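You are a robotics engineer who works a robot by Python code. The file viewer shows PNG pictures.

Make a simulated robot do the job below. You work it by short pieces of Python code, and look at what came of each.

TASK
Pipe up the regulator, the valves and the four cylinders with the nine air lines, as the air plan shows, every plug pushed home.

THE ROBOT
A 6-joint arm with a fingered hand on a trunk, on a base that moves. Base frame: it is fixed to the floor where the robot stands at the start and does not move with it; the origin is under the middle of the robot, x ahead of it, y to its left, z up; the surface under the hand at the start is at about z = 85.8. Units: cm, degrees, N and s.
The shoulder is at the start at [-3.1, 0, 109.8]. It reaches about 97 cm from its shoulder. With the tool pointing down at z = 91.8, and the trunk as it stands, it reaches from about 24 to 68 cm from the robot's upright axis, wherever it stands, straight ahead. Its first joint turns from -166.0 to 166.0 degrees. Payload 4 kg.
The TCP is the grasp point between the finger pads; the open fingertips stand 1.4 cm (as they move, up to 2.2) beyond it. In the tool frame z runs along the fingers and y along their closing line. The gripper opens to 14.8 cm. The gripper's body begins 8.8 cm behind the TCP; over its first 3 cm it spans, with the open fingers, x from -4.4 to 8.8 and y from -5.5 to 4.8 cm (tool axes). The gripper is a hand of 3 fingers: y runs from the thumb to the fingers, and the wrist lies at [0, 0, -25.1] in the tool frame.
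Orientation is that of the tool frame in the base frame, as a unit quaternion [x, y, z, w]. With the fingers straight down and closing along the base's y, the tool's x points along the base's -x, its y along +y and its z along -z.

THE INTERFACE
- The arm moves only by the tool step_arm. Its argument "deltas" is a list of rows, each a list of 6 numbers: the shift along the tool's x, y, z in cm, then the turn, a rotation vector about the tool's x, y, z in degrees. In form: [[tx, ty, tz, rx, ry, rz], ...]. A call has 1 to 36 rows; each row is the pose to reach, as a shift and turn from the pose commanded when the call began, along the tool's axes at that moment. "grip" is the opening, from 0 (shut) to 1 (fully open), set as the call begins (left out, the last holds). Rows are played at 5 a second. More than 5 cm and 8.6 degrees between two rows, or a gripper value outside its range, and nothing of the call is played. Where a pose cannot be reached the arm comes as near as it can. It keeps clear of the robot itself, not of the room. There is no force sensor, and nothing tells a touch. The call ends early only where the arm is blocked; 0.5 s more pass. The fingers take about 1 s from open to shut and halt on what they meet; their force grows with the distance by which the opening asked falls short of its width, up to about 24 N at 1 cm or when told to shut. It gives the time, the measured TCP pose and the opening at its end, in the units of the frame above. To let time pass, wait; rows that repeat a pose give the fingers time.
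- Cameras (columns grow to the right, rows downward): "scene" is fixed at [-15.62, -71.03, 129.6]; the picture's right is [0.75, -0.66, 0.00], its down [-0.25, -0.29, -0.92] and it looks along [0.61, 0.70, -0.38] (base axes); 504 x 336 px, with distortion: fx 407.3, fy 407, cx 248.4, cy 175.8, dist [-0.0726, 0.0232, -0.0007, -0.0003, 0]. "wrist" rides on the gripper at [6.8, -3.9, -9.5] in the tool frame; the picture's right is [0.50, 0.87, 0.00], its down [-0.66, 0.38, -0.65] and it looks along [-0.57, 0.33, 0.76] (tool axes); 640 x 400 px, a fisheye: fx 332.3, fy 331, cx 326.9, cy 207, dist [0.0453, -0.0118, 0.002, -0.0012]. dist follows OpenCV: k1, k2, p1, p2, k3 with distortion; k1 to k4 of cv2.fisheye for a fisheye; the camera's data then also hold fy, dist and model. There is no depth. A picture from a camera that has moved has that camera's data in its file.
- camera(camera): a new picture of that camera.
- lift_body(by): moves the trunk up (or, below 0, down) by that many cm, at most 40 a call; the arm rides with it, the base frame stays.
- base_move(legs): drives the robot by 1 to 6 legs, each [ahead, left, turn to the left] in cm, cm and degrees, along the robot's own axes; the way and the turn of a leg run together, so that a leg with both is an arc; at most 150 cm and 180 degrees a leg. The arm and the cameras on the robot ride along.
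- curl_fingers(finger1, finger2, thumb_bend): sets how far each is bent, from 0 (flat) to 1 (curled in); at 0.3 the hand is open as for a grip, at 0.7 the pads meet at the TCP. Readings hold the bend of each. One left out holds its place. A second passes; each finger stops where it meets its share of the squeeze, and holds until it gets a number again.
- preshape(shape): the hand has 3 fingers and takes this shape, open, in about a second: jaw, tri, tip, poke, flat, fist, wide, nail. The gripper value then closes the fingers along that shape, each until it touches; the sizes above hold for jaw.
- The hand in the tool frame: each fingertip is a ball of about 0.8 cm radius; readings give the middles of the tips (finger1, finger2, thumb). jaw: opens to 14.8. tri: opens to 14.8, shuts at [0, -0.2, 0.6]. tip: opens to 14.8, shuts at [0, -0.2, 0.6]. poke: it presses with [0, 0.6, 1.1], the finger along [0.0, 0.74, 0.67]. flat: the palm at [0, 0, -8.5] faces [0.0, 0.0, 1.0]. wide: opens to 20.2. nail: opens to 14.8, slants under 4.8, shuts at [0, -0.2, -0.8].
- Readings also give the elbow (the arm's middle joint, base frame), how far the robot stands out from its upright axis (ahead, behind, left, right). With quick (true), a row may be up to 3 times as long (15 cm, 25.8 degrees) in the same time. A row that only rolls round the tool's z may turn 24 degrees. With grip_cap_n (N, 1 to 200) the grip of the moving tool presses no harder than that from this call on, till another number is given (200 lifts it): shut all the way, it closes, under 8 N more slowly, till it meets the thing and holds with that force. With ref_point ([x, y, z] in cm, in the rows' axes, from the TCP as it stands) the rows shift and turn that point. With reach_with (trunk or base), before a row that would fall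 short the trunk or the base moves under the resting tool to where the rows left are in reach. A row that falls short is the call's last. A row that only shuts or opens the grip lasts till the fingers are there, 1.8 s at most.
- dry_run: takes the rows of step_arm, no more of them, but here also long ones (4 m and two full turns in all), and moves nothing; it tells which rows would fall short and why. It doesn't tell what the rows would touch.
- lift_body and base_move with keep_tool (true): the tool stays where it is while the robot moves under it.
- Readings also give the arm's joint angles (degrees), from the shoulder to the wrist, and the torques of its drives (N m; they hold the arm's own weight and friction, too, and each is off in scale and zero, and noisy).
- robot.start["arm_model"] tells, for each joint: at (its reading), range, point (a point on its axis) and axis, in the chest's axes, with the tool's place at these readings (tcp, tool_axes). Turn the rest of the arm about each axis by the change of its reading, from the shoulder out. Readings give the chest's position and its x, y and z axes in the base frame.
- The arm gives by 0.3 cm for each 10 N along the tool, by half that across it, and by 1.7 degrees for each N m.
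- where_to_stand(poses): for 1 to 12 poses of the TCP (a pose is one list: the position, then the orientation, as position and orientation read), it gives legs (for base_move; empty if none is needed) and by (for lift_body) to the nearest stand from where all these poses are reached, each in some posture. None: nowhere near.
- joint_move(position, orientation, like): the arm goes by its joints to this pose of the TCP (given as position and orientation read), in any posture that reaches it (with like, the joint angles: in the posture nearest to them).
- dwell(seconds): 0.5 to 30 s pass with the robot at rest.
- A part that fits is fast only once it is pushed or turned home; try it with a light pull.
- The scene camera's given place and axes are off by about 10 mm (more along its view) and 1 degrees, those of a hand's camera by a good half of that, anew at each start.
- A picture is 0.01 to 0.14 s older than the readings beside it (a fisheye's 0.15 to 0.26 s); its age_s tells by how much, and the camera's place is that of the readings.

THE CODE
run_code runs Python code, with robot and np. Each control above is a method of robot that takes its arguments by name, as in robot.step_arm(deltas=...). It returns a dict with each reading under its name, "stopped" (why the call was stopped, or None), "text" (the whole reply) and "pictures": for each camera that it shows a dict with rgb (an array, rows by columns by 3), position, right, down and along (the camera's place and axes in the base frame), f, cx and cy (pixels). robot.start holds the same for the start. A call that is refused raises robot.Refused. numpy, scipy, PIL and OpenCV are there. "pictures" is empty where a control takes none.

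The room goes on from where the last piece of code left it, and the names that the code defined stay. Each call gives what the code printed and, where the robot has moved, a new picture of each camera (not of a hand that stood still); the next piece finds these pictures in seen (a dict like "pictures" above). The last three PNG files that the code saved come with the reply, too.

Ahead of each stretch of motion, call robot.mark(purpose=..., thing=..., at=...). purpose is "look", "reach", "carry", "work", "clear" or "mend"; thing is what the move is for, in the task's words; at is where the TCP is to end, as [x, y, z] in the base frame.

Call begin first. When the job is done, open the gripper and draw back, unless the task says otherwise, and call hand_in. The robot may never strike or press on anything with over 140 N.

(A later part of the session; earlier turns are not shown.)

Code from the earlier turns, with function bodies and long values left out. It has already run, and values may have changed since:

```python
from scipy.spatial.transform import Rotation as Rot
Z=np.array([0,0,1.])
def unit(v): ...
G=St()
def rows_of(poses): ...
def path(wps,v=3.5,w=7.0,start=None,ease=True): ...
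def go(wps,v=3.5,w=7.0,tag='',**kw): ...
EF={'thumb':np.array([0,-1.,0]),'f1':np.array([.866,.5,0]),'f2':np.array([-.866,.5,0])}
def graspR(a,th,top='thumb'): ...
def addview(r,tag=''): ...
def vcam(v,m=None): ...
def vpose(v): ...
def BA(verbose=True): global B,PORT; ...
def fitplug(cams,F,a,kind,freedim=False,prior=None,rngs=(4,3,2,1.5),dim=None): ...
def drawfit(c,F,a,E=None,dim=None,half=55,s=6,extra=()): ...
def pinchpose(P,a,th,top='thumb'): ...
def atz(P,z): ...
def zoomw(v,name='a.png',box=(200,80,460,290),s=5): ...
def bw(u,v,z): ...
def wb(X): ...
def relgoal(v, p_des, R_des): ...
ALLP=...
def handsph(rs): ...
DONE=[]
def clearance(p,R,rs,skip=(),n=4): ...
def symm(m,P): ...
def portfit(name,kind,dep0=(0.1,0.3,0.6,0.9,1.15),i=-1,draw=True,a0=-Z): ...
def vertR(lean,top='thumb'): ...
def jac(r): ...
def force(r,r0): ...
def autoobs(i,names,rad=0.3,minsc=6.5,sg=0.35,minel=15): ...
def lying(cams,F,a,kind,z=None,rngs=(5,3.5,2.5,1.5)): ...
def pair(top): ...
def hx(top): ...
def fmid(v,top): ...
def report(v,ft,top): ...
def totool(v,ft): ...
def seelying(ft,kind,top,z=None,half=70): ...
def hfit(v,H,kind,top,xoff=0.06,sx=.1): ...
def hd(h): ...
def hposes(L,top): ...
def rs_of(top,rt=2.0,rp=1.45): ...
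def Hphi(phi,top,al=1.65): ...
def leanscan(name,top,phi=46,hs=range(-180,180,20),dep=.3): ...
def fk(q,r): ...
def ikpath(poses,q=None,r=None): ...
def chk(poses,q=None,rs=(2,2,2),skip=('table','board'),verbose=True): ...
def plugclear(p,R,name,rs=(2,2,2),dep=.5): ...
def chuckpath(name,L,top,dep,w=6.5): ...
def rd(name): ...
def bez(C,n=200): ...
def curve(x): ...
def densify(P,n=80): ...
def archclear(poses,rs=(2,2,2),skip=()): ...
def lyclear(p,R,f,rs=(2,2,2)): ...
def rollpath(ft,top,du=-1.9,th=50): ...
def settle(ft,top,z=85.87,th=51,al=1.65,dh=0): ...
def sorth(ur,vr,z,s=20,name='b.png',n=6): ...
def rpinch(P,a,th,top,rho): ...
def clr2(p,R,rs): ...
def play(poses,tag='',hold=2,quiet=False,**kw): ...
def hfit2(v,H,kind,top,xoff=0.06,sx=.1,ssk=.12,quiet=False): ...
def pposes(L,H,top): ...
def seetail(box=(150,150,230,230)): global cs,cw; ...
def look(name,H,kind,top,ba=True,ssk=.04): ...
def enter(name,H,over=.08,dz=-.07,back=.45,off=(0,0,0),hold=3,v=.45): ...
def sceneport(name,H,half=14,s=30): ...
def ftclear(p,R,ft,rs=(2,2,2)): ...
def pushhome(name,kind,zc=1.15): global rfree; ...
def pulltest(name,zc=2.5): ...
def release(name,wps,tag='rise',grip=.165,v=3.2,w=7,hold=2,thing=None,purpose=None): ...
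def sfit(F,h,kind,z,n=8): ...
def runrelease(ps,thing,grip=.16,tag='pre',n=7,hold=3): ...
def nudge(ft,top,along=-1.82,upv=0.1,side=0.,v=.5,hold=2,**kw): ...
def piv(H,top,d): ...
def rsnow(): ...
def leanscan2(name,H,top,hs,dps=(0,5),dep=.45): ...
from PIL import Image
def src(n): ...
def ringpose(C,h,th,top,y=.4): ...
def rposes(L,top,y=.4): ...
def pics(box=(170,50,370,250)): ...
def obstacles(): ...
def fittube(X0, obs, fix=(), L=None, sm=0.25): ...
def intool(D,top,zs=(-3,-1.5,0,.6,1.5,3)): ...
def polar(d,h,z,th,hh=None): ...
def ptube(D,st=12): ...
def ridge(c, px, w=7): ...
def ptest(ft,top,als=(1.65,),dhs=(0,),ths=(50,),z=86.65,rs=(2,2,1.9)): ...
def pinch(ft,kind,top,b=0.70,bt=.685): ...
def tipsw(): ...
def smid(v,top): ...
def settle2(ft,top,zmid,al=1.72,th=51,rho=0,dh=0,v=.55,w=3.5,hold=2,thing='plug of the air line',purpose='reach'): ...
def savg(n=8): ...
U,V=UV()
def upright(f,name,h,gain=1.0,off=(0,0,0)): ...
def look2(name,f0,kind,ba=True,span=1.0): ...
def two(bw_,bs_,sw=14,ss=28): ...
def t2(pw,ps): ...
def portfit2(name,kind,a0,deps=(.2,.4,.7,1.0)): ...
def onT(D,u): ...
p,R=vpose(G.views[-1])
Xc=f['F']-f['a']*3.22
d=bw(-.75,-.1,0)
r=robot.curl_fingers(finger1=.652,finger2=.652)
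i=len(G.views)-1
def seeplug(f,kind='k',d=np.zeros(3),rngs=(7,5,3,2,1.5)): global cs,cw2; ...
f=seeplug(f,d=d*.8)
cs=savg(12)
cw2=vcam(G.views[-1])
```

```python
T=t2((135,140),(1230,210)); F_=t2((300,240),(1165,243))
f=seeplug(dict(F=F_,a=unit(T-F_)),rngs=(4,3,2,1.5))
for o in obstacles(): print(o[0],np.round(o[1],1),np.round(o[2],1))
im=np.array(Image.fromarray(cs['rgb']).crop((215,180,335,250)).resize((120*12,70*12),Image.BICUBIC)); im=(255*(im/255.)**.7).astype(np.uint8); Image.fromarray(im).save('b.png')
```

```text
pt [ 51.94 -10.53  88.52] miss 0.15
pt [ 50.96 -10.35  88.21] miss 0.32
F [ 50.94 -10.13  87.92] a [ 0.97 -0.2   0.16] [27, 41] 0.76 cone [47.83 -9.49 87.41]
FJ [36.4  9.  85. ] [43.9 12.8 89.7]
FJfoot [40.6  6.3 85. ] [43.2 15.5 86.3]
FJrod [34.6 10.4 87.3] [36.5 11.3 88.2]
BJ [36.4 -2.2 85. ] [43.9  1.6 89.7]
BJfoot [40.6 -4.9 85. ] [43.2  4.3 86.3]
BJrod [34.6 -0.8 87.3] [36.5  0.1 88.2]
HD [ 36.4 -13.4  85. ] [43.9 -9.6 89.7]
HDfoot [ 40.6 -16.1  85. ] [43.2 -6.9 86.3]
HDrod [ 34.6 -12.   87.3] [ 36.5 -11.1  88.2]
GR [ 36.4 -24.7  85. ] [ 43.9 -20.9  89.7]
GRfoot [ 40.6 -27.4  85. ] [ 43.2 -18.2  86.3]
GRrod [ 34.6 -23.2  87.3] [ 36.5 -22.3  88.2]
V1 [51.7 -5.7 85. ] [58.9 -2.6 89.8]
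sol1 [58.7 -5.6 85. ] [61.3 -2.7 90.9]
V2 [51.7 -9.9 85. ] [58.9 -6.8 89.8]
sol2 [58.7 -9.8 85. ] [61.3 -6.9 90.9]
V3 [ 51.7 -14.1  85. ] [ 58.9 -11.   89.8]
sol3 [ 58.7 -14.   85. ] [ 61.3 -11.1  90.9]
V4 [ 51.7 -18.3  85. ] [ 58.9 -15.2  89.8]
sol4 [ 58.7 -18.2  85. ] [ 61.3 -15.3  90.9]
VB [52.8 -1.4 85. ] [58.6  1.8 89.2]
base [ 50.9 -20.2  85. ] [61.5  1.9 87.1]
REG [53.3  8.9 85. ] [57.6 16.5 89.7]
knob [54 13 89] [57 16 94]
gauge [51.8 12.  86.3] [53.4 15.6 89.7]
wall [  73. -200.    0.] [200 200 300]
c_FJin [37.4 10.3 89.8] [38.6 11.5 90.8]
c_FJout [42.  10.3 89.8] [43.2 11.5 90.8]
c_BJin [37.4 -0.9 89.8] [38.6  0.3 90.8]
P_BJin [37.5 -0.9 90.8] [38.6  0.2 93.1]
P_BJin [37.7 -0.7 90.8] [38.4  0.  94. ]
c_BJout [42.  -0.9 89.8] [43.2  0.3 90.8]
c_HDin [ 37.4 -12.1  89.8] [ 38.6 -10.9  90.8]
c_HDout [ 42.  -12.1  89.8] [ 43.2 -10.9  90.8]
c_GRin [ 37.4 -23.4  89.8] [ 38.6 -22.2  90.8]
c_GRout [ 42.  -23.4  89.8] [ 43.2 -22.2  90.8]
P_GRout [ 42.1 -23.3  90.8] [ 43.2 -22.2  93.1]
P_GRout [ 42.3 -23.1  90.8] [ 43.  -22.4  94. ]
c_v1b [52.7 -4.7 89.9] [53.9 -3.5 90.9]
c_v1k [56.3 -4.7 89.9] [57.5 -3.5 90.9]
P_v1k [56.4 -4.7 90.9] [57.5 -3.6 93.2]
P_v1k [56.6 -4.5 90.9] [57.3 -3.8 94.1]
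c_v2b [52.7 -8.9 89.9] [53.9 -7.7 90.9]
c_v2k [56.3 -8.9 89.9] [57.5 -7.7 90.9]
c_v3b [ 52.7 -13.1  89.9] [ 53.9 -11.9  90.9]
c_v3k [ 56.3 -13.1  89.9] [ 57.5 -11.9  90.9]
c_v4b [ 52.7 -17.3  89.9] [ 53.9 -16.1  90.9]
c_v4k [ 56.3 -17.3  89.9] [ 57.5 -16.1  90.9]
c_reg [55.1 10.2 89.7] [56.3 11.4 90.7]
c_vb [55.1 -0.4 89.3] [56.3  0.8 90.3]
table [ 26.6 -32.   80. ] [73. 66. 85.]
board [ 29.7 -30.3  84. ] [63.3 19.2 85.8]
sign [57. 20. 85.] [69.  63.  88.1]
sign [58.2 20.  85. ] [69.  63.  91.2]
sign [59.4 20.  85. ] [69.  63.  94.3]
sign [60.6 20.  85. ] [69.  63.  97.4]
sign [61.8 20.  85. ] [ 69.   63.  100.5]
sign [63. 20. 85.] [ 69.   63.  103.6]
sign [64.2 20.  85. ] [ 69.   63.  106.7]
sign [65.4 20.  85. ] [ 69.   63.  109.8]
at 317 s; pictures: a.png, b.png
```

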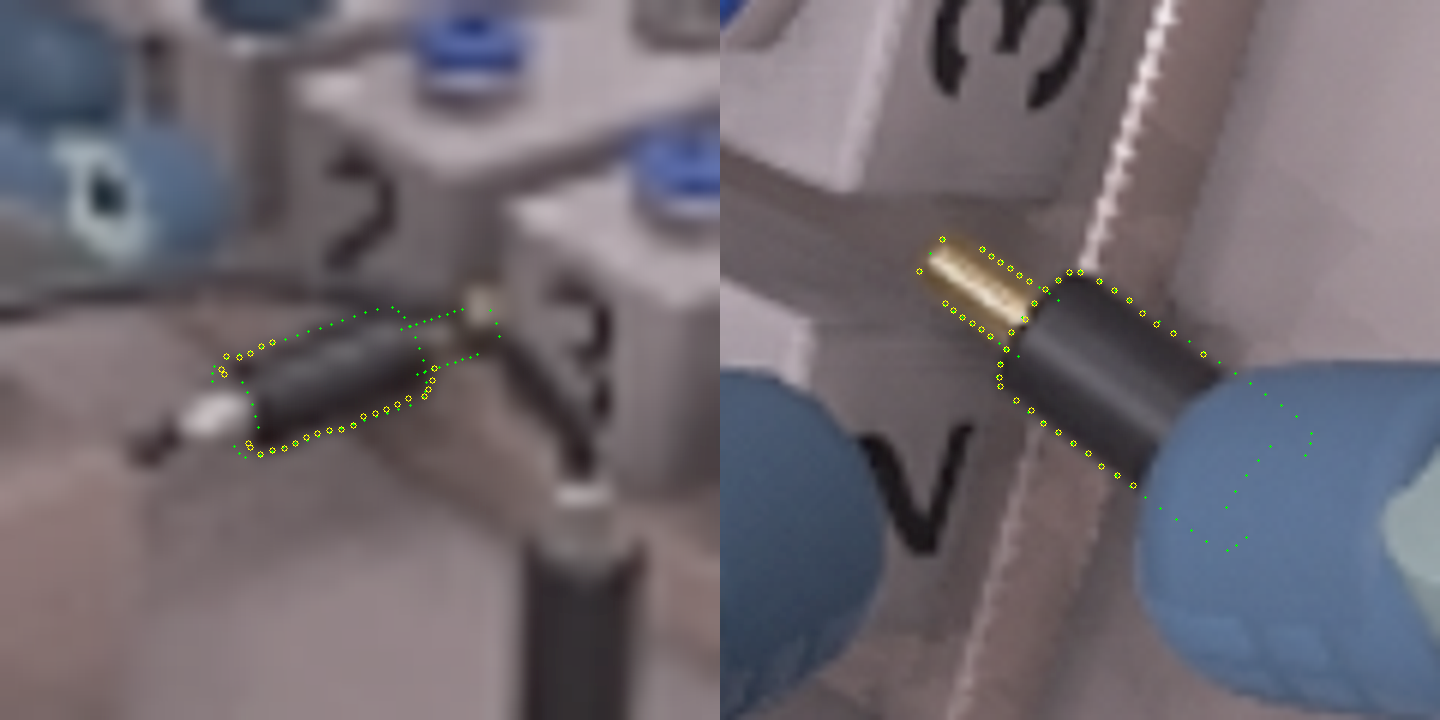

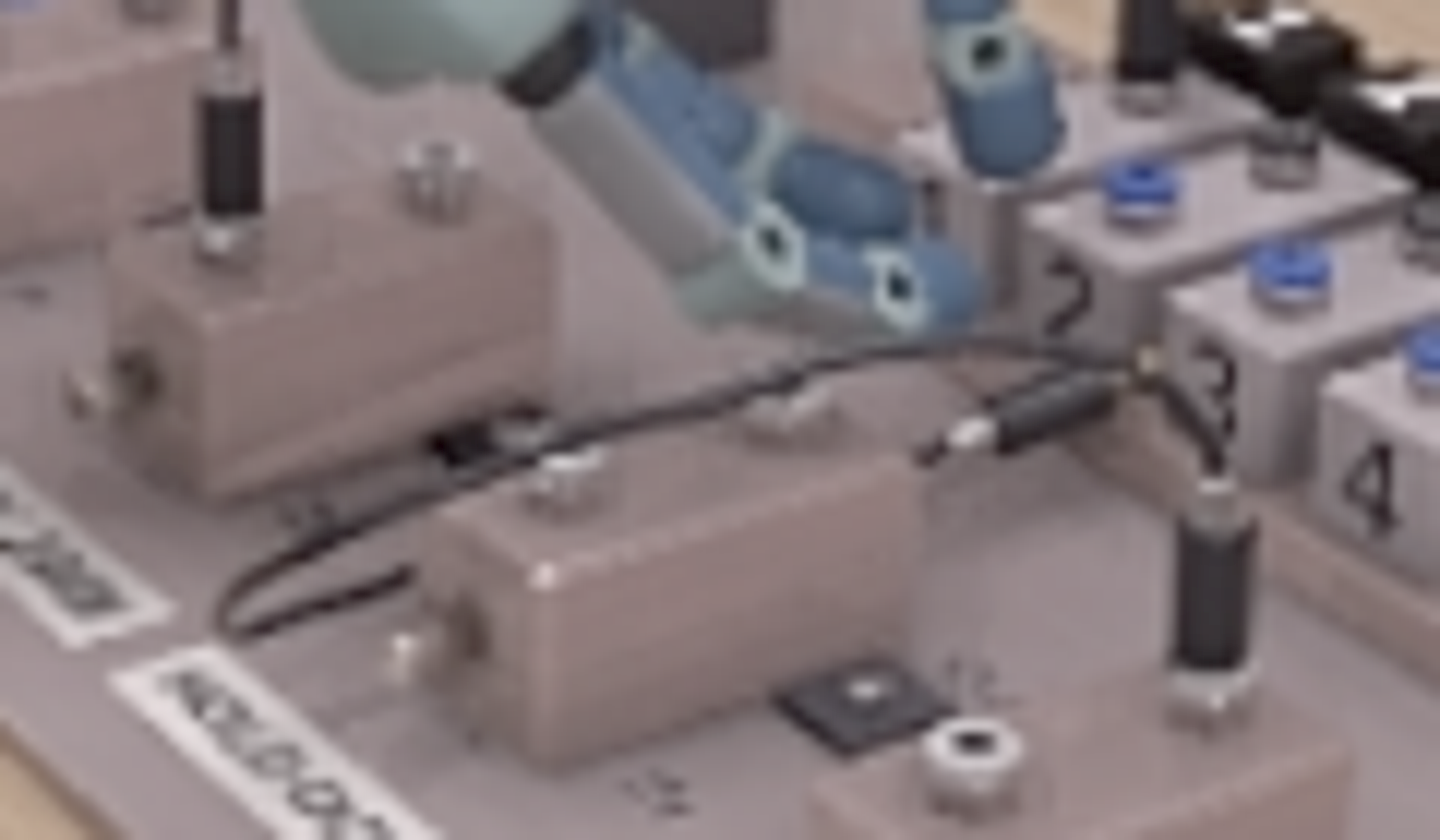

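```python
fA=f
def vpose_at(X,h,th,top,r=.8):
    # V-line (low pair at radius r) at point X
    R=graspR(hd(h),th,top); return np.asarray(X,float)-R.apply(-unit(EF[top])*r/2+Z*.65),R
for s in (3.3,):
  X=atz(fA['F']-fA['a']*s,86.85)
  for h in (-10,0,8,15,22,30):
    for th in (35,42,50):
        p,R=vpose_at(X,h,th,'thumb',1.0)
        print(s,h,th,clearance(p,R,(1.55,1.55,2.6),skip=('board','table'),n=2),clearance(p,R,(.9,.9,1.0),skip=('board','table'),n=1),clearance(p,R,(1.55,1.55,2.6),skip=[o[0] for o in obstacles() if o[0]!='board'],n=1),lyclear(p,R,fA,(1.55,1.55,2.6)))
```

```text
3.3 -10 35 [(-1.38, 'f1.0', 'HD'), (-1.04, 'f1.0', 'c_HDout')] [(-1.36, 'f1.0', 'HD')] [(0.08, 'f1.2', 'board')] (-0.61, 'th.2')
3.3 -10 42 [(-1.89, 'f1.0', 'HD'), (-1.12, 'f1.0', 'c_HDout')] [(-1.86, 'f1.0', 'HD')] [(0.05, 'f1.2', 'board')] (-0.29, 'th.2')
3.3 -10 50 [(-2.09, 'f1.0', 'HD'), (-0.63, 'f1.0', 'c_HDout')] [(-2.23, 'f1.0', 'HD')] [(0.02, 'f1.2', 'board')] (0.05, 'th.2')
3.3 0 35 [(-1.23, 'f1.0', 'HD'), (-0.17, 'f1.0', 'c_HDout')] [(-1.31, 'f1.0', 'HD')] [(0.08, 'f1.2', 'board')] (-0.47, 'th.2')
3.3 0 42 [(-1.23, 'f1.0', 'HD'), (-0.28, 'f1.0', 'c_HDout')] [(-1.39, 'f1.0', 'HD')] [(0.05, 'f1.2', 'board')] (-0.2, 'th.2')
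3.3 0 50 [(-1.47, 'f1.0', 'HD'), (-0.09, 'f1.0', 'c_HDout')] [(-1.53, 'f1.0', 'HD')] [(0.02, 'f1.2', 'board')] (0.11, 'th.2')
3.3 8 35 [(-0.57, 'f1.0', 'HD'), (0.26, 'th.2', 'V2')] [(-0.64, 'f1.0', 'HD')] [(0.08, 'f1.2', 'board')] (-0.26, 'th.2')
3.3 8 42 [(-0.65, 'f1.0', 'HD'), (0.44, 'f1.0', 'c_HDout')] [(-0.8, 'f1.0', 'HD')] [(0.05, 'f1.2', 'board')] (-0.05, 'th.2')
3.3 8 50 [(-0.73, 'f1.0', 'HD'), (0.48, 'f1.0', 'c_HDout')] [(-0.86, 'f1.0', 'HD')] [(0.02, 'f1.2', 'board')] (0.2, 'th.2')
3.3 15 35 [(0.1, 'f1.0', 'HD'), (0.32, 'th.2', 'V2')] [(0.03, 'f1.0', 'HD')] [(0.08, 'f1.2', 'board')] (-0.04, 'th.2')
3.3 15 42 [(-0.18, 'f1.0', 'HD'), (0.76, 'th.2', 'V2')] [(-0.29, 'f1.0', 'HD')] [(0.05, 'f1.2', 'board')] (0.11, 'th.2')
3.3 15 50 [(-0.15, 'f1.0', 'HD'), (0.41, 'f2.1', 'HDfoot')] [(-0.29, 'f1.0', 'HD')] [(0.02, 'f1.2', 'board')] (0.16, 'f2.2')
3.3 22 35 [(0.43, 'th.2', 'V2'), (0.6, 'f1.0', 'HD')] [(0.53, 'f1.0', 'HD')] [(0.08, 'f1.2', 'board')] (-0.06, 'f2.2')
3.3 22 42 [(0.32, 'f1.0', 'HD'), (0.73, 'f2.1', 'HDfoot')] [(0.21, 'f1.0', 'HD')] [(0.05, 'f1.2', 'board')] (-0.06, 'f2.2')
3.3 22 50 [(-0.08, 'f2.0', 'HD'), (0.33, 'f2.1', 'HDfoot')] [(-0.11, 'f2.0', 'HD')] [(0.02, 'f1.2', 'board')] (-0.08, 'f2.1')
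3.3 30 35 [(0.23, 'f2.0', 'HD'), (0.59, 'th.2', 'V2')] [(0.19, 'f2.0', 'HD')] [(0.08, 'f1.2', 'board')] (-0.34, 'f2.2')
3.3 30 42 [(-0.31, 'f2.0', 'HD'), (0.59, 'f2.1', 'HDfoot')] [(-0.36, 'f2.0', 'HD')] [(0.05, 'f1.2', 'board')] (-0.39, 'f2.2')
3.3 30 50 [(-0.61, 'f2.0', 'HD'), (0.05, 'f2.0', 'c_HDin')] [(-0.68, 'f2.0', 'HD')] [(0.02, 'f1.2', 'board')] (-0.52, 'f2.1')
at 317 s; pictures: none, as the robot has not moved
```

```python
for s in (3.0,3.5):
  X=atz(fA['F']-fA['a']*s,86.8)
  for h in (-20,-12,0,10):
    for th in (0,8,15,22):
        p,R=vpose_at(X,h,th,'thumb',1.05)
        S,N=handsph((1.7,1.7,8.2)); 
        print(s,h,th,clearance(p,R,(1.7,1.7,1.7),skip=('board','table'),n=2),clearance(p,R,(1.05,1.05,1.7),skip=('board','table'),n=1),np.round(ikpath(path([(p,R)]))[-1]))
print(robot.start.keys())
```

```text
3.0 -20 0 [(-1.07, 'th.1', 'V3'), (-0.49, 'th.2', 'base')] [(-1.07, 'th.1', 'V3')] [  20.   32.    0.   99.    5.   41. -174.    0.]
3.0 -20 8 [(-0.92, 'th.1', 'V3'), (-0.23, 'th.2', 'base')] [(-0.92, 'th.1', 'V3')] [  19.   28.    0.  107.    3.   29. -172.    0.]
3.0 -20 15 [(-0.6, 'f1.1', 'HD'), (-0.52, 'f1.0', 'c_HDout')] [(-0.51, 'th.1', 'V3')] [  19.   25.    0.  113.   -0.   18. -168.    0.]
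3.0 -20 22 [(-1.08, 'f1.1', 'HD'), (-0.98, 'f1.0', 'c_HDout')] [(-0.78, 'f1.1', 'HD')] [  18.   24.    0.  119.  -16.    7. -152.    0.]
3.0 -12 0 [(-0.61, 'th.1', 'V2'), (-0.59, 'th.1', 'V3')] [(-0.61, 'th.1', 'V2')] [  20.   32.    0.   99. -175.  -41.   -2.    0.]
3.0 -12 8 [(-0.64, 'th.1', 'V2'), (-0.42, 'th.1', 'V3')] [(-0.64, 'th.1', 'V2')] [  20.   28.    0.  107. -174.  -29.   -3.    0.]
3.0 -12 15 [(-0.54, 'th.1', 'V2'), (-0.25, 'f1.1', 'HD')] [(-0.54, 'th.1', 'V2')] [  20.   25.    0.  114. -172.  -18.   -5.    0.]
3.0 -12 22 [(-0.68, 'f1.1', 'HD'), (-0.27, 'f1.0', 'c_HDout')] [(-0.55, 'f1.0', 'HD')] [  19.   24.    0.  120. -163.   -6.  -14.    0.]
3.0 0 0 [(-1.43, 'th.1', 'V2'), (-0.64, 'th.2', 'base')] [(-1.43, 'th.1', 'V2')] [  20.   32.    0.   99. -175.  -41.  -14.    0.]
3.0 0 8 [(-1.24, 'th.1', 'V2'), (-0.35, 'th.1', 'c_v2b')] [(-1.24, 'th.1', 'V2')] [  21.   28.    0.  107. -171.  -29.  -19.    0.]
3.0 0 15 [(-0.73, 'th.1', 'V2'), (-0.06, 'th.2', 'base')] [(-0.73, 'th.1', 'V2')] [  21.   26.    0.  113. -341.   19.  152.    0.]
3.0 0 22 [(-0.38, 'th.1', 'V2'), (-0.23, 'f1.0', 'HD')] [(-0.38, 'th.1', 'V2')] [  22.   24.    0.  119. -311.   10.  121.    0.]
3.0 10 0 [(-1.55, 'th.1', 'V2'), (-1.28, 'th.1', 'c_v2b')] [(-1.55, 'th.1', 'V2')] [  20.   32.    0.   99. -175.  -41.  -23.    0.]
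3.0 10 8 [(-1.2, 'th.1', 'V2'), (-0.58, 'th.1', 'c_v2b')] [(-1.2, 'th.1', 'V2')] [  21.   28.    0.  107. -348.   30.  149.    0.]
3.0 10 15 [(-0.7, 'th.1', 'V2'), (-0.03, 'th.2', 'base')] [(-0.7, 'th.1', 'V2')] [  23.   26.    0.  113. -334.   21.  134.    0.]
3.0 10 22 [(-0.34, 'th.1', 'V2'), (0.18, 'th.2', 'base')] [(-0.34, 'th.1', 'V2')] [  24.   25.    0.  118. -304.   15.  103.    0.]
3.5 -20 0 [(-1.07, 'th.1', 'V3'), (-0.32, 'th.0', 'c_v3b')] [(-1.07, 'th.1', 'V3')] [  20.   31.    0.  100.    5.   40. -174.    0.]
3.5 -20 8 [(-0.49, 'th.1', 'V3'), (-0.45, 'f1.0', 'c_HDout')] [(-0.49, 'th.1', 'V3')] [  19.   27.    0.  108.    3.   28. -172.    0.]
3.5 -20 15 [(-1.0, 'f1.0', 'c_HDout'), (-0.79, 'f1.1', 'HD')] [(-0.76, 'f1.1', 'HD')] [  19.   25.    0.  114.   -1.   17. -168.    0.]
3.5 -20 22 [(-1.23, 'f1.0', 'c_HDout'), (-1.13, 'f1.1', 'HD')] [(-1.18, 'f1.0', 'c_HDout')] [  18.   23.    0.  120.  -18.    7. -150.    0.]
3.5 -12 0 [(-0.66, 'th.1', 'V2'), (-0.49, 'th.1', 'V3')] [(-0.66, 'th.1', 'V2')] [  20.   31.    0.  100. -175.  -40.   -2.    0.]
3.5 -12 8 [(-0.56, 'th.1', 'V2'), (-0.22, 'th.1', 'V3')] [(-0.56, 'th.1', 'V2')] [  20.   27.    0.  108. -174.  -28.   -3.    0.]
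3.5 -12 15 [(-0.66, 'f1.1', 'HD'), (-0.29, 'f1.0', 'c_HDout')] [(-0.47, 'f1.1', 'HD')] [  20.   25.    0.  115. -172.  -17.   -5.    0.]
3.5 -12 22 [(-1.13, 'f1.1', 'HD'), (-0.59, 'f1.0', 'c_HDout')] [(-0.91, 'f1.1', 'HD')] [  19.   23.    0.  121. -161.   -6.  -15.    0.]
3.5 0 0 [(-1.13, 'th.1', 'V2'), (-0.57, 'th.1', 'c_v2b')] [(-1.13, 'th.1', 'V2')] [  20.   31.    0.  100. -175.  -40.  -14.    0.]
3.5 0 8 [(-0.77, 'th.1', 'V2'), (-0.09, 'th.1', 'c_v2b')] [(-0.77, 'th.1', 'V2')] [  21.   27.    0.  108. -170.  -29.  -19.    0.]
3.5 0 15 [(-0.34, 'th.1', 'V2'), (-0.02, 'f1.1', 'HD')] [(-0.34, 'th.1', 'V2')] [  21.   25.    0.  114. -340.   18.  151.    0.]
3.5 0 22 [(-0.52, 'f1.0', 'HD'), (0.1, 'th.1', 'V2')] [(-0.44, 'f1.0', 'HD')] [  22.   24.    0.  120. -308.   10.  119.    0.]
3.5 10 0 [(-1.07, 'th.1', 'V2'), (-0.8, 'th.1', 'c_v2b')] [(-1.07, 'th.1', 'V2')] [  20.   31.    0.  100. -175.  -40.  -23.    0.]
3.5 10 8 [(-0.71, 'th.1', 'V2'), (-0.16, 'th.1', 'c_v2b')] [(-0.71, 'th.1', 'V2')] [  21.   28.    0.  108. -348.   29.  148.    0.]
3.5 10 15 [(-0.29, 'th.1', 'V2'), (0.33, 'th.2', 'base')] [(-0.29, 'th.1', 'V2')] [  23.   26.    0.  114. -333.   21.  134.    0.]
3.5 10 22 [(0.13, 'f1.0', 'HD'), (0.15, 'th.1', 'V2')] [(0.13, 'f1.0', 'HD')] [  24.   24.    0.  119. -302.   15.  102.    0.]
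dict_keys(['stopped', 'text', 'time_s', 'position', 'orientation', 'finger_gap', 'shape', 'bend', 'fingertips', 'joint angles', 'joint torques', 'elbow', 'trunk travel left (down, up)', 'robot x, y, heading', 'stands out', 'chest position', 'chest axes', 'pictures', 'arm_model'])
at 317 s; pictures: none, as the robot has not moved
```

```python
best=[]
for h in range(-110,-29,10):
  for u in np.arange(45.5,49.6,.5):
    for v_ in np.arange(-20,-2,1.):
        p,R=pinchpose(bw(u,v_,86.62),hd(h),50,'thumb'); c=clearance(p,R,(1.9,1.9,1.9),skip=('board','table'),n=1)[0]
        Tn=np.array([u,v_])+2.95*np.array([np.cos(np.radians(h)),np.sin(np.radians(h))])
        if c[0]>0.1 and Tn[0]<50.5: best.append((h,u,v_,c,archclear([(p,R)])[0][0]))
for b in sorted(best,key=lambda b:-b[3][0])[:25]: print(b)
print(robot.start['bend'],robot.start['fingertips'])
```

```text
(-50, np.float64(48.5), np.float64(-19.0), (0.15, 'f2.1', 'base'), 2.2)
(-50, np.float64(48.5), np.float64(-18.0), (0.15, 'f2.1', 'base'), 1.5)
(-40, np.float64(48.0), np.float64(-16.0), (0.13, 'f1.0', 'HD'), 3.1)
(-40, np.float64(48.0), np.float64(-17.0), (0.12, 'f1.1', 'GRfoot'), 3.7)
(-40, np.float64(48.0), np.float64(-18.0), (0.11, 'f1.1', 'GRfoot'), 4.4)
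[0.3, 0.3, 0.3] [[7.16, 4.08, 0.57], [-7.01, 4.09, 0.62], [0.01, -8.21, 0.59]]
at 317 s; pictures: none, as the robot has not moved
```

```python
def vposeR(f,s,off,h,th,rho,top='thumb',r=1.05):
    a=f['a']; R=Rot.from_rotvec(hd(h)*np.radians(rho))*graspR(hd(h),th,top); x=R.apply(hx(top)); u_=unit(np.cross(x,a)); u_*=np.sign(u_[2])
    X=f['F']-a*s-u_*off
    return X-R.apply(-unit(EF[top])*r/2+Z*.67),R,np.degrees(np.arcsin(x@a))
res=[]
for s in (3.2,3.6):
 for h in range(-15,26,5):
  for th in (22,26,30,34):
   for rho in (-25,-20,-15,-10,0,10,20):
    p,R,mm=vposeR(fA,s,.38,h,th,rho)
    c=min(clearance(p,R,(1.5,1.5,8.2),n=1)[0],clearance(p,R,(1.05,1.05,8.2),n=1)[0])
    res.append((round(c[0],2),s,h,th,rho,round(mm),c[1:],archclear([(p,R)],(1.5,1.5,8.2))[0][0]))
for x in sorted([x for x in res if x[0]>-.05],key=lambda x:abs(x[5]))[:25]: print(x)
```

```text
(0.01, 3.2, 5, 30, -15, 18, ('f2.2', 'board'), 3.1)
(-0.03, 3.6, 5, 26, -15, 18, ('f2.2', 'board'), 3.1)
(0.13, 3.2, 10, 30, 10, 19, ('f1.2', 'board'), 4.5)
(-0.04, 3.2, 10, 34, 10, 19, ('f1.0', 'HD'), 4.5)
(0.01, 3.6, 10, 26, 10, 19, ('f1.0', 'HD'), 4.6)
(-0.02, 3.2, 10, 30, 0, 21, ('f1.0', 'HD'), 3.9)
(0.03, 3.2, 10, 26, -15, 23, ('f2.2', 'board'), 3.0)
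(0.02, 3.2, 10, 26, -10, 23, ('th.2', 'c_v2k'), 3.2)
(0.01, 3.2, 10, 30, -15, 23, ('f2.2', 'board'), 3.1)
(0.12, 3.2, 10, 30, -10, 23, ('f2.2', 'board'), 3.3)
(-0.0, 3.2, 10, 34, -15, 23, ('f2.2', 'board'), 3.2)
(-0.03, 3.6, 10, 26, -15, 23, ('f2.2', 'board'), 3.2)
(0.07, 3.6, 10, 26, -10, 23, ('f2.2', 'board'), 3.4)
(0.13, 3.2, 15, 30, 10, 24, ('f1.2', 'board'), 4.0)
(0.11, 3.2, 15, 34, 10, 24, ('f1.2', 'board'), 4.0)
(0.08, 3.6, 15, 26, 10, 24, ('f1.2', 'board'), 4.1)
(0.06, 3.6, 15, 30, 10, 24, ('f1.2', 'board'), 4.1)
(0.05, 3.6, 15, 34, 10, 24, ('f1.2', 'board'), 4.1)
(0.06, 3.2, 15, 26, 0, 26, ('th.2', 'c_v2k'), 3.4)
(0.34, 3.2, 15, 30, 0, 26, ('f1.2', 'board'), 3.5)
(0.21, 3.2, 15, 34, 0, 26, ('f1.0', 'HD'), 3.5)
(0.1, 3.6, 15, 26, 0, 26, ('th.2', 'c_v2b'), 3.6)
(0.03, 3.6, 15, 30, 0, 26, ('f1.0', 'HD'), 3.6)
(0.03, 3.2, 15, 26, -15, 28, ('f2.2', 'board'), 2.8)
(0.13, 3.2, 15, 26, -10, 28, ('f2.2', 'board'), 3.0)
at 317 s; pictures: none, as the robot has not moved
```

```python
res=[]
for s in (1.5,1.8,2.1,2.8):
 for h in (-24,-17,-12):
  for th in (30,36,42,48,54):
   for rho in (-25,-15,-8,0,10):
    p,R,mm=vposeR(fA,s,.45,h,th,rho,r=1.5 if s<2.3 else 1.15)
    ro=1.95 if s<2.3 else 1.6
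    c=max((min(clearance(p,R,(ro,ro,rt),n=1)[0],clearance(p,R,(1.5,1.5,rt),n=1)[0]),rt) for rt in (3,4,5,6.5,8.2))
    res.append((round(c[0][0],2),s,h,th,rho,round(mm),c[0][1:],c[1],archclear([(p,R)],(1.5,1.5,c[1]))[0][0]))
for s in (1.5,1.8,2.1,2.8):
    for x in sorted([x for x in res if x[1]==s],reverse=True)[:8]: print(x)
```

```text
(0.27, 1.5, -12, 30, -8, 1, ('f2.2', 'base'), 8.2, 4.5)
(0.12, 1.5, -17, 30, -15, -3, ('f2.2', 'board'), 8.2, 1.7)
(0.11, 1.5, -12, 30, -15, 2, ('f2.2', 'board'), 8.2, 2.6)
(0.1, 1.5, -17, 30, -8, -4, ('th.2', 'c_v3k'), 6.5, 4.2)
(0.09, 1.5, -12, 36, -15, 2, ('f2.2', 'board'), 8.2, 2.5)
(0.09, 1.5, -17, 36, -15, -3, ('f2.2', 'board'), 8.2, 1.5)
(0.05, 1.5, -12, 30, 0, 0, ('f1.0', 'HD'), 8.2, 5.6)
(0.01, 1.5, -24, 30, -8, -11, ('f2.2', 'base'), 6.5, 3.0)
(0.26, 1.8, -12, 30, -8, 1, ('f1.0', 'HD'), 8.2, 4.3)
(0.12, 1.8, -17, 30, -8, -4, ('f1.0', 'c_HDout'), 6.5, 4.2)
(0.07, 1.8, -12, 30, -15, 2, ('f2.2', 'board'), 8.2, 2.6)
(0.07, 1.8, -17, 30, -15, -3, ('f2.2', 'board'), 8.2, 1.8)
(0.07, 1.8, -24, 30, -15, -9, ('f2.2', 'board'), 6.5, 0.6)
(0.04, 1.8, -12, 36, -15, 2, ('f2.2', 'board'), 8.2, 2.4)
(-0.09, 1.8, -17, 36, -15, -3, ('f1.0', 'c_HDout'), 8.2, 1.6)
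(-0.17, 1.8, -24, 30, -8, -11, ('f1.0', 'c_HDout'), 8.2, 3.0)
(0.08, 2.1, -12, 30, -8, 1, ('f1.0', 'HD'), 8.2, 4.0)
(0.02, 2.1, -12, 30, -15, 2, ('f2.2', 'board'), 8.2, 2.7)
(0.02, 2.1, -17, 30, -15, -3, ('f2.2', 'board'), 8.2, 1.8)
(-0.15, 2.1, -24, 30, -15, -9, ('f1.0', 'c_HDout'), 6.5, 0.6)
(-0.17, 2.1, -12, 36, -15, 2, ('f1.0', 'c_HDout'), 8.2, 2.2)
(-0.18, 2.1, -17, 30, -8, -4, ('f1.0', 'c_HDout'), 8.2, 4.0)
(-0.22, 2.1, -17, 30, -25, -1, ('f2.2', 'board'), 8.2, -1.6)
(-0.22, 2.1, -24, 30, -25, -7, ('f2.2', 'board'), 8.2, -2.7)
(-0.21, 2.8, -24, 30, -25, -7, ('f2.1', 'board'), 8.2, -2.4)
(-0.22, 2.8, -12, 30, -25, 3, ('f2.1', 'board'), 8.2, -0.4)
(-0.22, 2.8, -17, 30, -25, -1, ('f2.1', 'board'), 8.2, -1.3)
(-0.43, 2.8, -12, 30, -15, 2, ('f1.0', 'c_HDout'), 8.2, 2.5)
(-0.46, 2.8, -24, 36, -25, -7, ('f1.0', 'c_HDout'), 8.2, -2.1)
(-0.54, 2.8, -12, 36, -25, 3, ('f1.0', 'c_HDout'), 8.2, -0.0)
(-0.54, 2.8, -12, 30, -8, 1, ('f1.0', 'c_HDout'), 8.2, 3.4)
(-0.59, 2.8, -17, 30, -15, -3, ('f1.0', 'c_HDout'), 8.2, 1.9)
at 317 s; pictures: none, as the robot has not moved
```

```python
pF,RF,mm=vposeR(fA,3.3,.62,15,31,0,r=.95); print(mm,wb(pF),clearance(pF,RF,(1.6,1.6,8.2),n=4))
qn=np.array(G.r['joint angles'])
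ph=pF+Z*2.6+bw(.1,0,0)
qt=ikpath([(ph,RF)],q=[22,22,0,122,-110,-13,-95])[-1]; print(qt)
def jpath(q0,q1,n,r=None):
    r=r or G.r; out=[]
    w=np.ones(n); w[0]=.55; w[-1]=.45; s=np.cumsum(w)/w.sum()
    for t in s:
        p,R,_,_=fk(q0+(q1-q0)*t,r); out.append((p,R))
    return out
p0,R0,_,_=fk(qn,G.r); print('fk err',p0-G.r['position'],np.degrees((R0*Rot.from_quat(G.r['orientation']).inv()).as_rotvec()))
ps=jpath(qn,qt[:7],9)
for p,R in ps:
    e=R.apply(unit(EF['thumb'])); z=R.apply(Z); print(np.round(wb(p),1),'hd %.0f th %.0f zhd %.0f'%(np.degrees(np.arctan2(e@V,e@U)),np.degrees(np.arccos(-z[2])),np.degrees(np.arctan2(z@V,z@U))),clearance(p,R,(1.75,1.75,8.2),n=1),archclear([(p,R)],(1.75,1.75,8.2))[0][:2])
d=robot.dry_run(deltas=rows_of(ps)); print(d['text'][:600]); print([k for k in d])
```

```text
26.21693267516095 [47.91 -9.43 87.61] [(0.03, 'f1.2', 'board'), (0.24, 'th.2', 'c_v2b'), (0.29, 'f1.0', 'HD'), (0.54, 'th.2', 'c_v2k')]
[  27.65   21.12    0.    124.02  -88.83  -19.86 -118.21    0.01]
fk err [-0.05  0.13  0.08] [ 0.04 -0.04 -0.12]
[ 46.3 -10.4  91.6] hd -16 th 43 zhd -23 [(-0.31, 'f1.1', 'c_HDout')] (3.2, 'palm')
[ 44.9 -12.1  90.3] hd -11 th 38 zhd -28 [(-0.67, 'f1.2', 'HD')] (4.3, 'palm')
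[ 43.6 -12.8  89.1] hd -7 th 32 zhd -31 [(-1.82, 'f2.2', 'HD')] (5.1, 'palm')
[ 42.9 -12.8  88.3] hd -4 th 27 zhd -29 [(-2.24, 'f2.2', 'HD')] (5.5, 'palm')
[ 42.8 -12.2  87.8] hd -1 th 24 zhd -23 [(-2.03, 'f2.2', 'HD')] (5.7, 'palm')
[ 43.4 -11.3  87.7] hd 3 th 22 zhd -11 [(-1.37, 'f1.2', 'HD')] (5.8, 'f2.0')
[ 44.8 -10.4  88.3] hd 8 th 24 zhd 3 [(-1.33, 'f1.2', 'HD')] (5.6, 'f2.0')
[46.9 -9.6 89.5] hd 13 th 28 zhd 12 [(0.19, 'f1.1', 'HD')] (3.8, 'th.2')
[48.  -9.4 90.2] hd 15 th 31 zhd 15 [(1.51, 'f1.1', 'HD')] (2.8, 'th.2')
every row is in reach
fingertips at the last pose, as now bent (base frame): [[45.4, -18.8, 89.2], [45.2, -15.8, 89.2], [47.6, -17.1, 90.6]]
['stopped', 'text', 'every row is in reach', 'fingertips at the last pose, as now bent (base frame)', 'pictures']
at 317 s; pictures: scene, wrist
```

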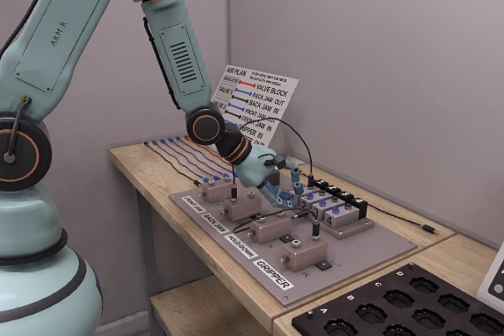

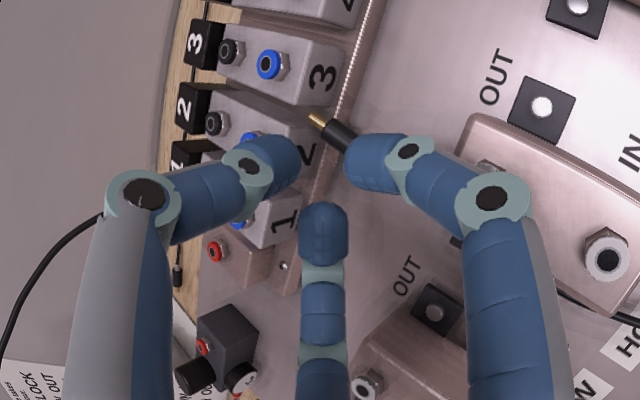

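```python
def wristpath(q0,q1,P,n,r=None):
    # wrist joints interpolated, arm joints solved for the TCP way P(t)
    r=r or G.r; out=[]; q=np.array(q0,float); w=np.ones(n); w[0]=.55; w[-1]=.45; s=np.cumsum(w)/w.sum()
    for t in s:
        q[4:7]=q0[4:7]+(q1[4:7]-q0[4:7])*t
        for it in range(20):
            p,R,J,_=fk(q,r); e=P(t)-p
            if np.linalg.norm(e)<.002: break
            q[[0,1,3]]+=np.degrees(np.linalg.solve(J[:3][:,[0,1,3]],e))
        out.append((P(t),R))
    return out
pa=G.p.copy(); ph=pF+Z*2.8+bw(.2,0,0); qt=ikpath([(ph,RF)],q=qt[:7])[-1]
ps=wristpath(qn,qt[:7],lambda t:pa+(ph-pa)*t+Z*np.sin(np.pi*t)*1.0+U*np.sin(np.pi*t)*.4,10)
for p,R in ps:
    e=R.apply(unit(EF['thumb'])); z=R.apply(Z); print(np.round(wb(p),1),'hd %.0f th %.0f zhd %.0f'%(np.degrees(np.arctan2(e@V,e@U)),np.degrees(np.arccos(-z[2])),np.degrees(np.arctan2(z@V,z@U))),clearance(p,R,(1.75,1.75,8.2),n=1),archclear([(p,R)],(1.75,1.75,8.2))[0][:2])
print(np.round(ikpath(ps)))
print(clearance(G.p,G.R,(1.75,1.75,8.2)),archclear([(G.p,G.R)],(1.75,1.75,8.2)))
```

```text
[47.2 -9.1 92.5] hd -15 th 44 zhd -20 [(0.74, 'f1.1', 'c_HDout')] (2.6, 'palm')
[47.4 -9.2 92.6] hd -9 th 41 zhd -22 [(1.32, 'f1.1', 'c_HDout')] (3.0, 'palm')
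[47.7 -9.2 92.6] hd -5 th 38 zhd -23 [(1.78, 'f1.1', 'c_HDout')] (3.5, 'palm')
[47.8 -9.2 92.6] hd -1 th 35 zhd -22 [(2.11, 'f1.1', 'c_HDout')] (4.2, 'palm')
[48.  -9.3 92.4] hd 2 th 32 zhd -18 [(2.3, 'f1.1', 'c_HDout')] (4.1, 'th.2')
[48.1 -9.3 92.1] hd 5 th 29 zhd -13 [(2.34, 'f1.1', 'c_HDout')] (3.7, 'th.2')
[48.1 -9.3 91.7] hd 8 th 28 zhd -5 [(2.31, 'f1.1', 'c_HDout')] (3.3, 'th.2')
[48.1 -9.4 91.2] hd 11 th 28 zhd 4 [(2.19, 'f1.1', 'HD')] (3.0, 'th.2')
[48.1 -9.4 90.7] hd 14 th 30 zhd 12 [(1.88, 'f1.1', 'HD')] (2.8, 'th.2')
[48.1 -9.4 90.4] hd 15 th 31 zhd 15 [(1.72, 'f1.1', 'HD')] (2.7, 'th.2')
[[  14.   17.    0.  136. -158.   26.  -10.    0.]
 [  14.   16.    0.  134. -150.   21.  -23.    0.]
 [  14.   16.    0.  131. -142.   15.  -36.    0.]
 [  15.   16.    0.  129. -134.   10.  -48.    0.]
 [  17.   16.    0.  127. -127.    5.  -60.    0.]
 [  19.   17.    0.  125. -123.   -1.  -68.    0.]
 [  21.   18.    0.  124. -110.   -6.  -85.    0.]
 [  24.   19.    0.  124. -102.  -12.  -99.    0.]
 [  27.   20.    0.  124.  -93.  -17. -111.    0.]
 [  28.   21.    0.  124.  -90.  -20. -117.    0.]]
[(0.39, 'f1.1', 'c_HDout'), (1.09, 'f1.1', 'HD'), (2.64, 'f1.0', 'c_HDin'), (2.71, 'f2.0', 'c_BJout')] [(2.5, 'palm', 'K1', 0)]
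at 317 s; pictures: none, as the robot has not moved
```

```python
robot.mark(purpose='mend',thing='black plug that slid into the aisle',at=ph.tolist())
r=robot.curl_fingers(thumb_bend=.3); G.r=r
r=play(ps,tag='hover',hold=3); 
i=len(G.views)-1; t=autoobs(i,[k for k in ALLP if k not in DONE],.25,minel=12); BA(False); tipsw()
fB=seeplug(fA,rngs=(5,3,2,1.5)); pics()
```

```text
t 321.2 pos [45.84, -17.38, 90.36] err [-0.04 -0.09 -0.05] rot err [-0.15 -0.04 -0.02] gap 8.13 stopped None
  tips [[1.51, 0.87, 0.55], [-1.49, 0.93, 0.62], [0.01, -8.6, 0.45]] bend [0.65, 0.65, 0.3] 
  q [27.6, 20.8, 0.0, 123.8, -90.0, -19.8, -116.9] tau [0.81, -16.52, 0.1, -4.46, 0.1, -0.25, 0.05]
tips [[48.13, -10.98, 89.46], [47.34, -8.09, 89.37], [55.52, -7.44, 94.43]]
F [ 51.13 -10.1   87.79] a [ 0.96 -0.21  0.18] [18, 45] 1.03 cone [48.04 -9.44 87.21]
at 321 s; pictures: scene, wrist, a.png, w.png, s.png
```

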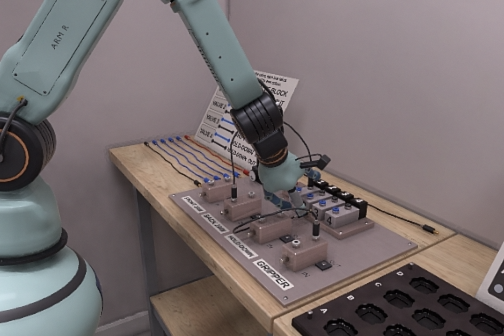

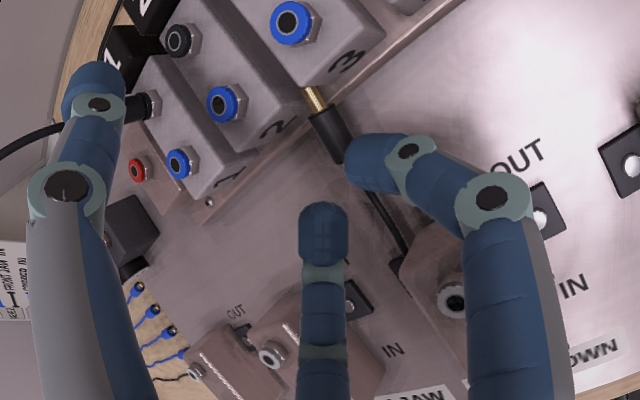

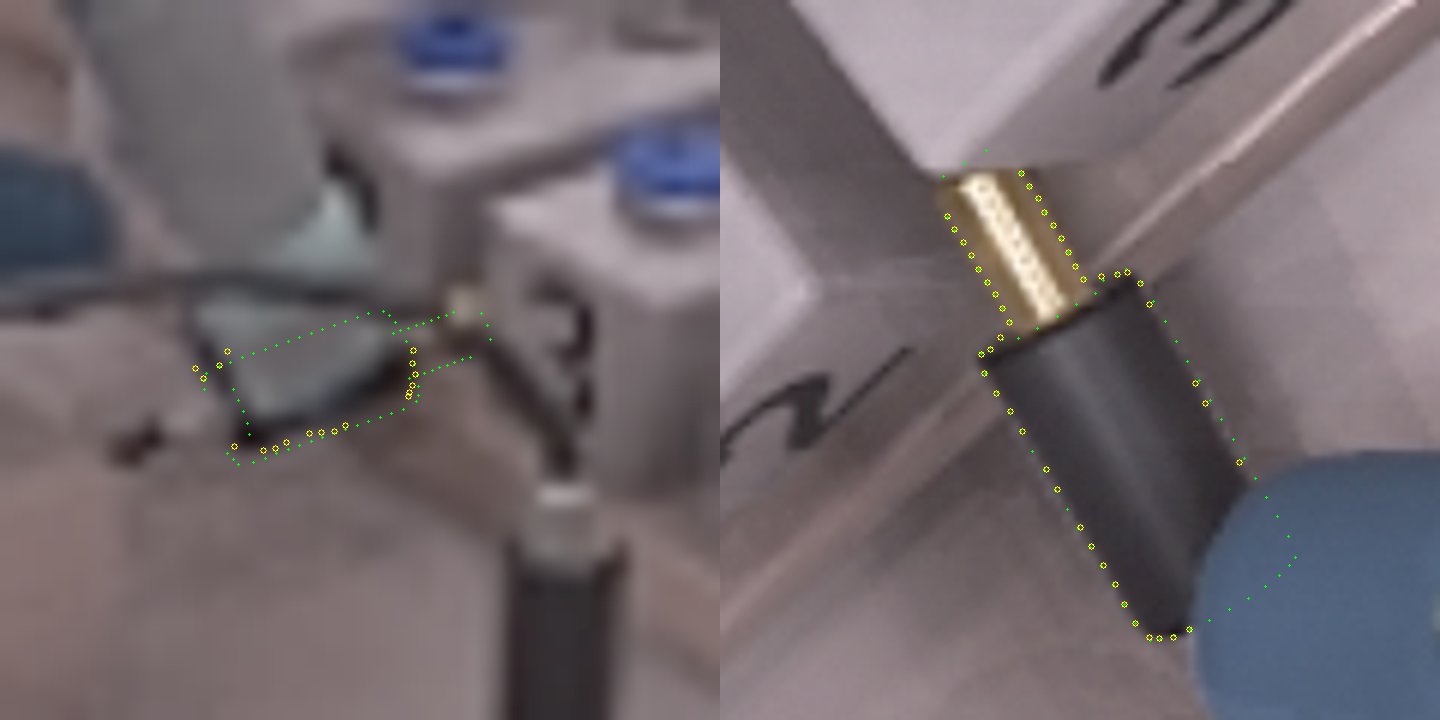

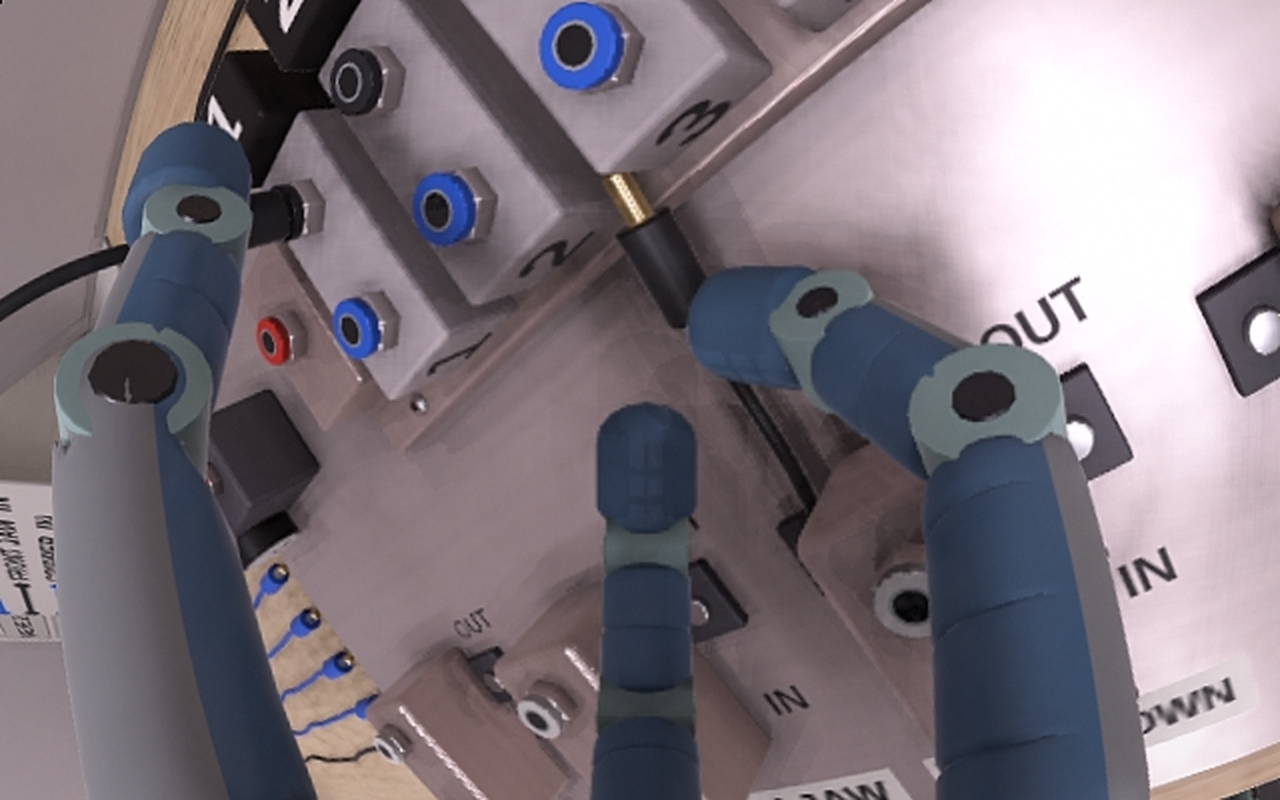

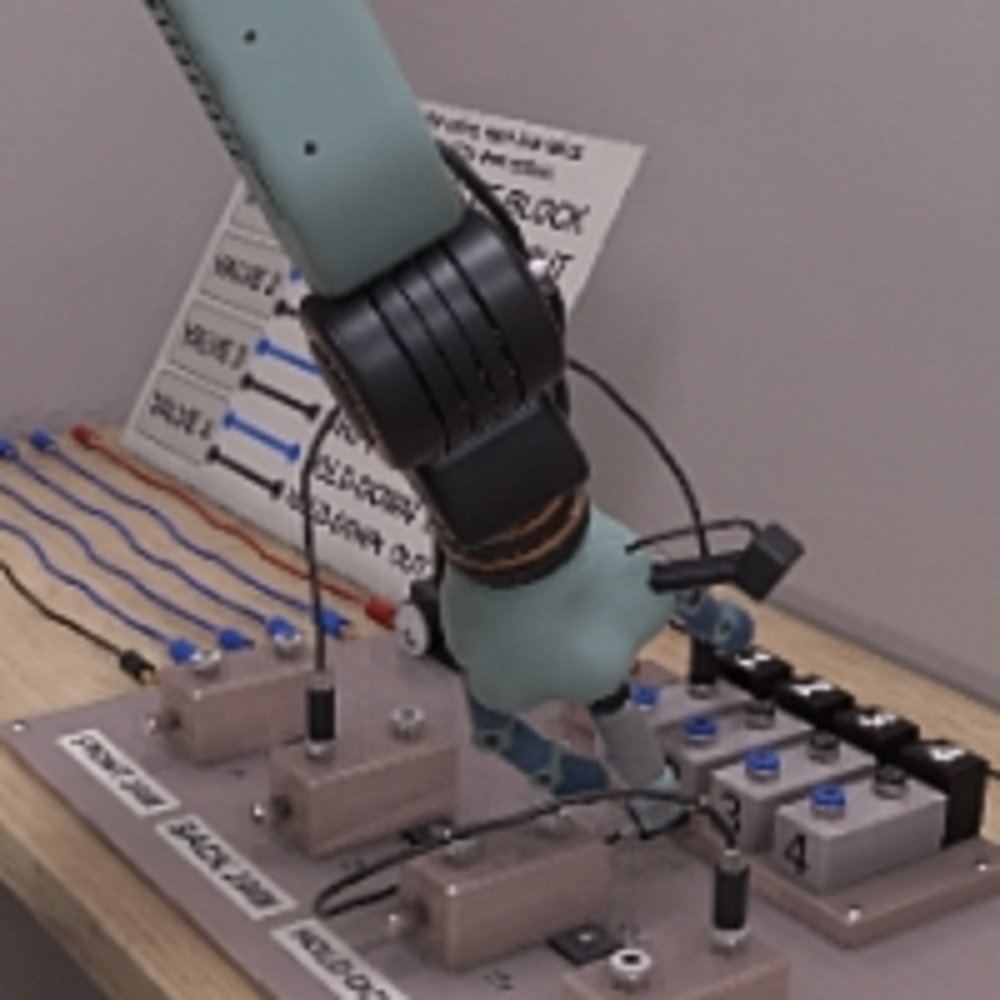

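```python
cA=vcam(G.views[-2]); csA=G.two[1]
fB=fitplug([cA,cw2,csA],fA['F'],fA['a'],'k',rngs=(4,3,2,1.5)); print(wb(fB['F']),wb(fB['a']),fB['n'],fB['rms'],'cone',wb(fB['F']-fB['a']*3.22))
pF,RF,mm=vposeR(fB,3.35,.62,15,31,0,r=.95)
v=G.views[-1]; zt=np.mean([(pF+RF.apply(t))[2] for t in v['tips'][:2]]); pF=pF+Z*(86.55-zt); print('tips z was',zt,wb(pF),clearance(pF,RF,(1.75,1.75,8.6),n=4),lyclear(pF,RF,fB,(1.75,1.75,8.6)))
pg,Rg=relgoal(v,pF,RF); print(wb(pg-G.p)); r0=G.r
robot.mark(purpose='mend',thing='black plug that slid into the aisle',at=pg.tolist())
r=go([(pg+Z*1.0,Rg),(pg,Rg)],v=.7,tag='settle',hold=2); tipsw(); print(force(G.r,r0)); zoomw(G.views[-1],'a.png',(240,60,460,260),5)
```

```text
[ 51.13 -10.07  87.71] [ 0.95 -0.22  0.2 ] [42, 50, 11] 1.015473663277462 cone [48.06 -9.36 87.06]
tips z was 86.28573837659641 [48.13 -9.28 87.51] [(-0.1, 'f1.2', 'board'), (0.19, 'th.2', 'c_v2k'), (0.38, 'f1.0', 'HD'), (0.59, 'th.2', 'c_v2b')] (0.16, 'f2.2')
[-0.05  0.12 -2.87]
t 323.3 pos [45.79, -17.21, 87.74] err [-0.06 -0.05  0.2 ] rot err [ 0.14  0.31 -0.  ] gap 8.01 stopped None
  tips [[1.38, 0.73, 0.7], [-1.36, 0.72, 0.7], [0.01, -8.6, 0.45]] bend [0.65, 0.65, 0.3] 
  q [27.3, 24.5, 0.0, 124.0, -80.4, -19.9, -126.8] tau [1.08, -14.18, 0.17, -2.47, -0.19, -0.05, 0.11]
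tips [[48.13, -10.69, 86.66], [47.43, -8.05, 86.68], [55.41, -7.35, 91.65]]
[ 2.16 -0.65  3.05]
at 323 s; pictures: scene, wrist, a.png
```

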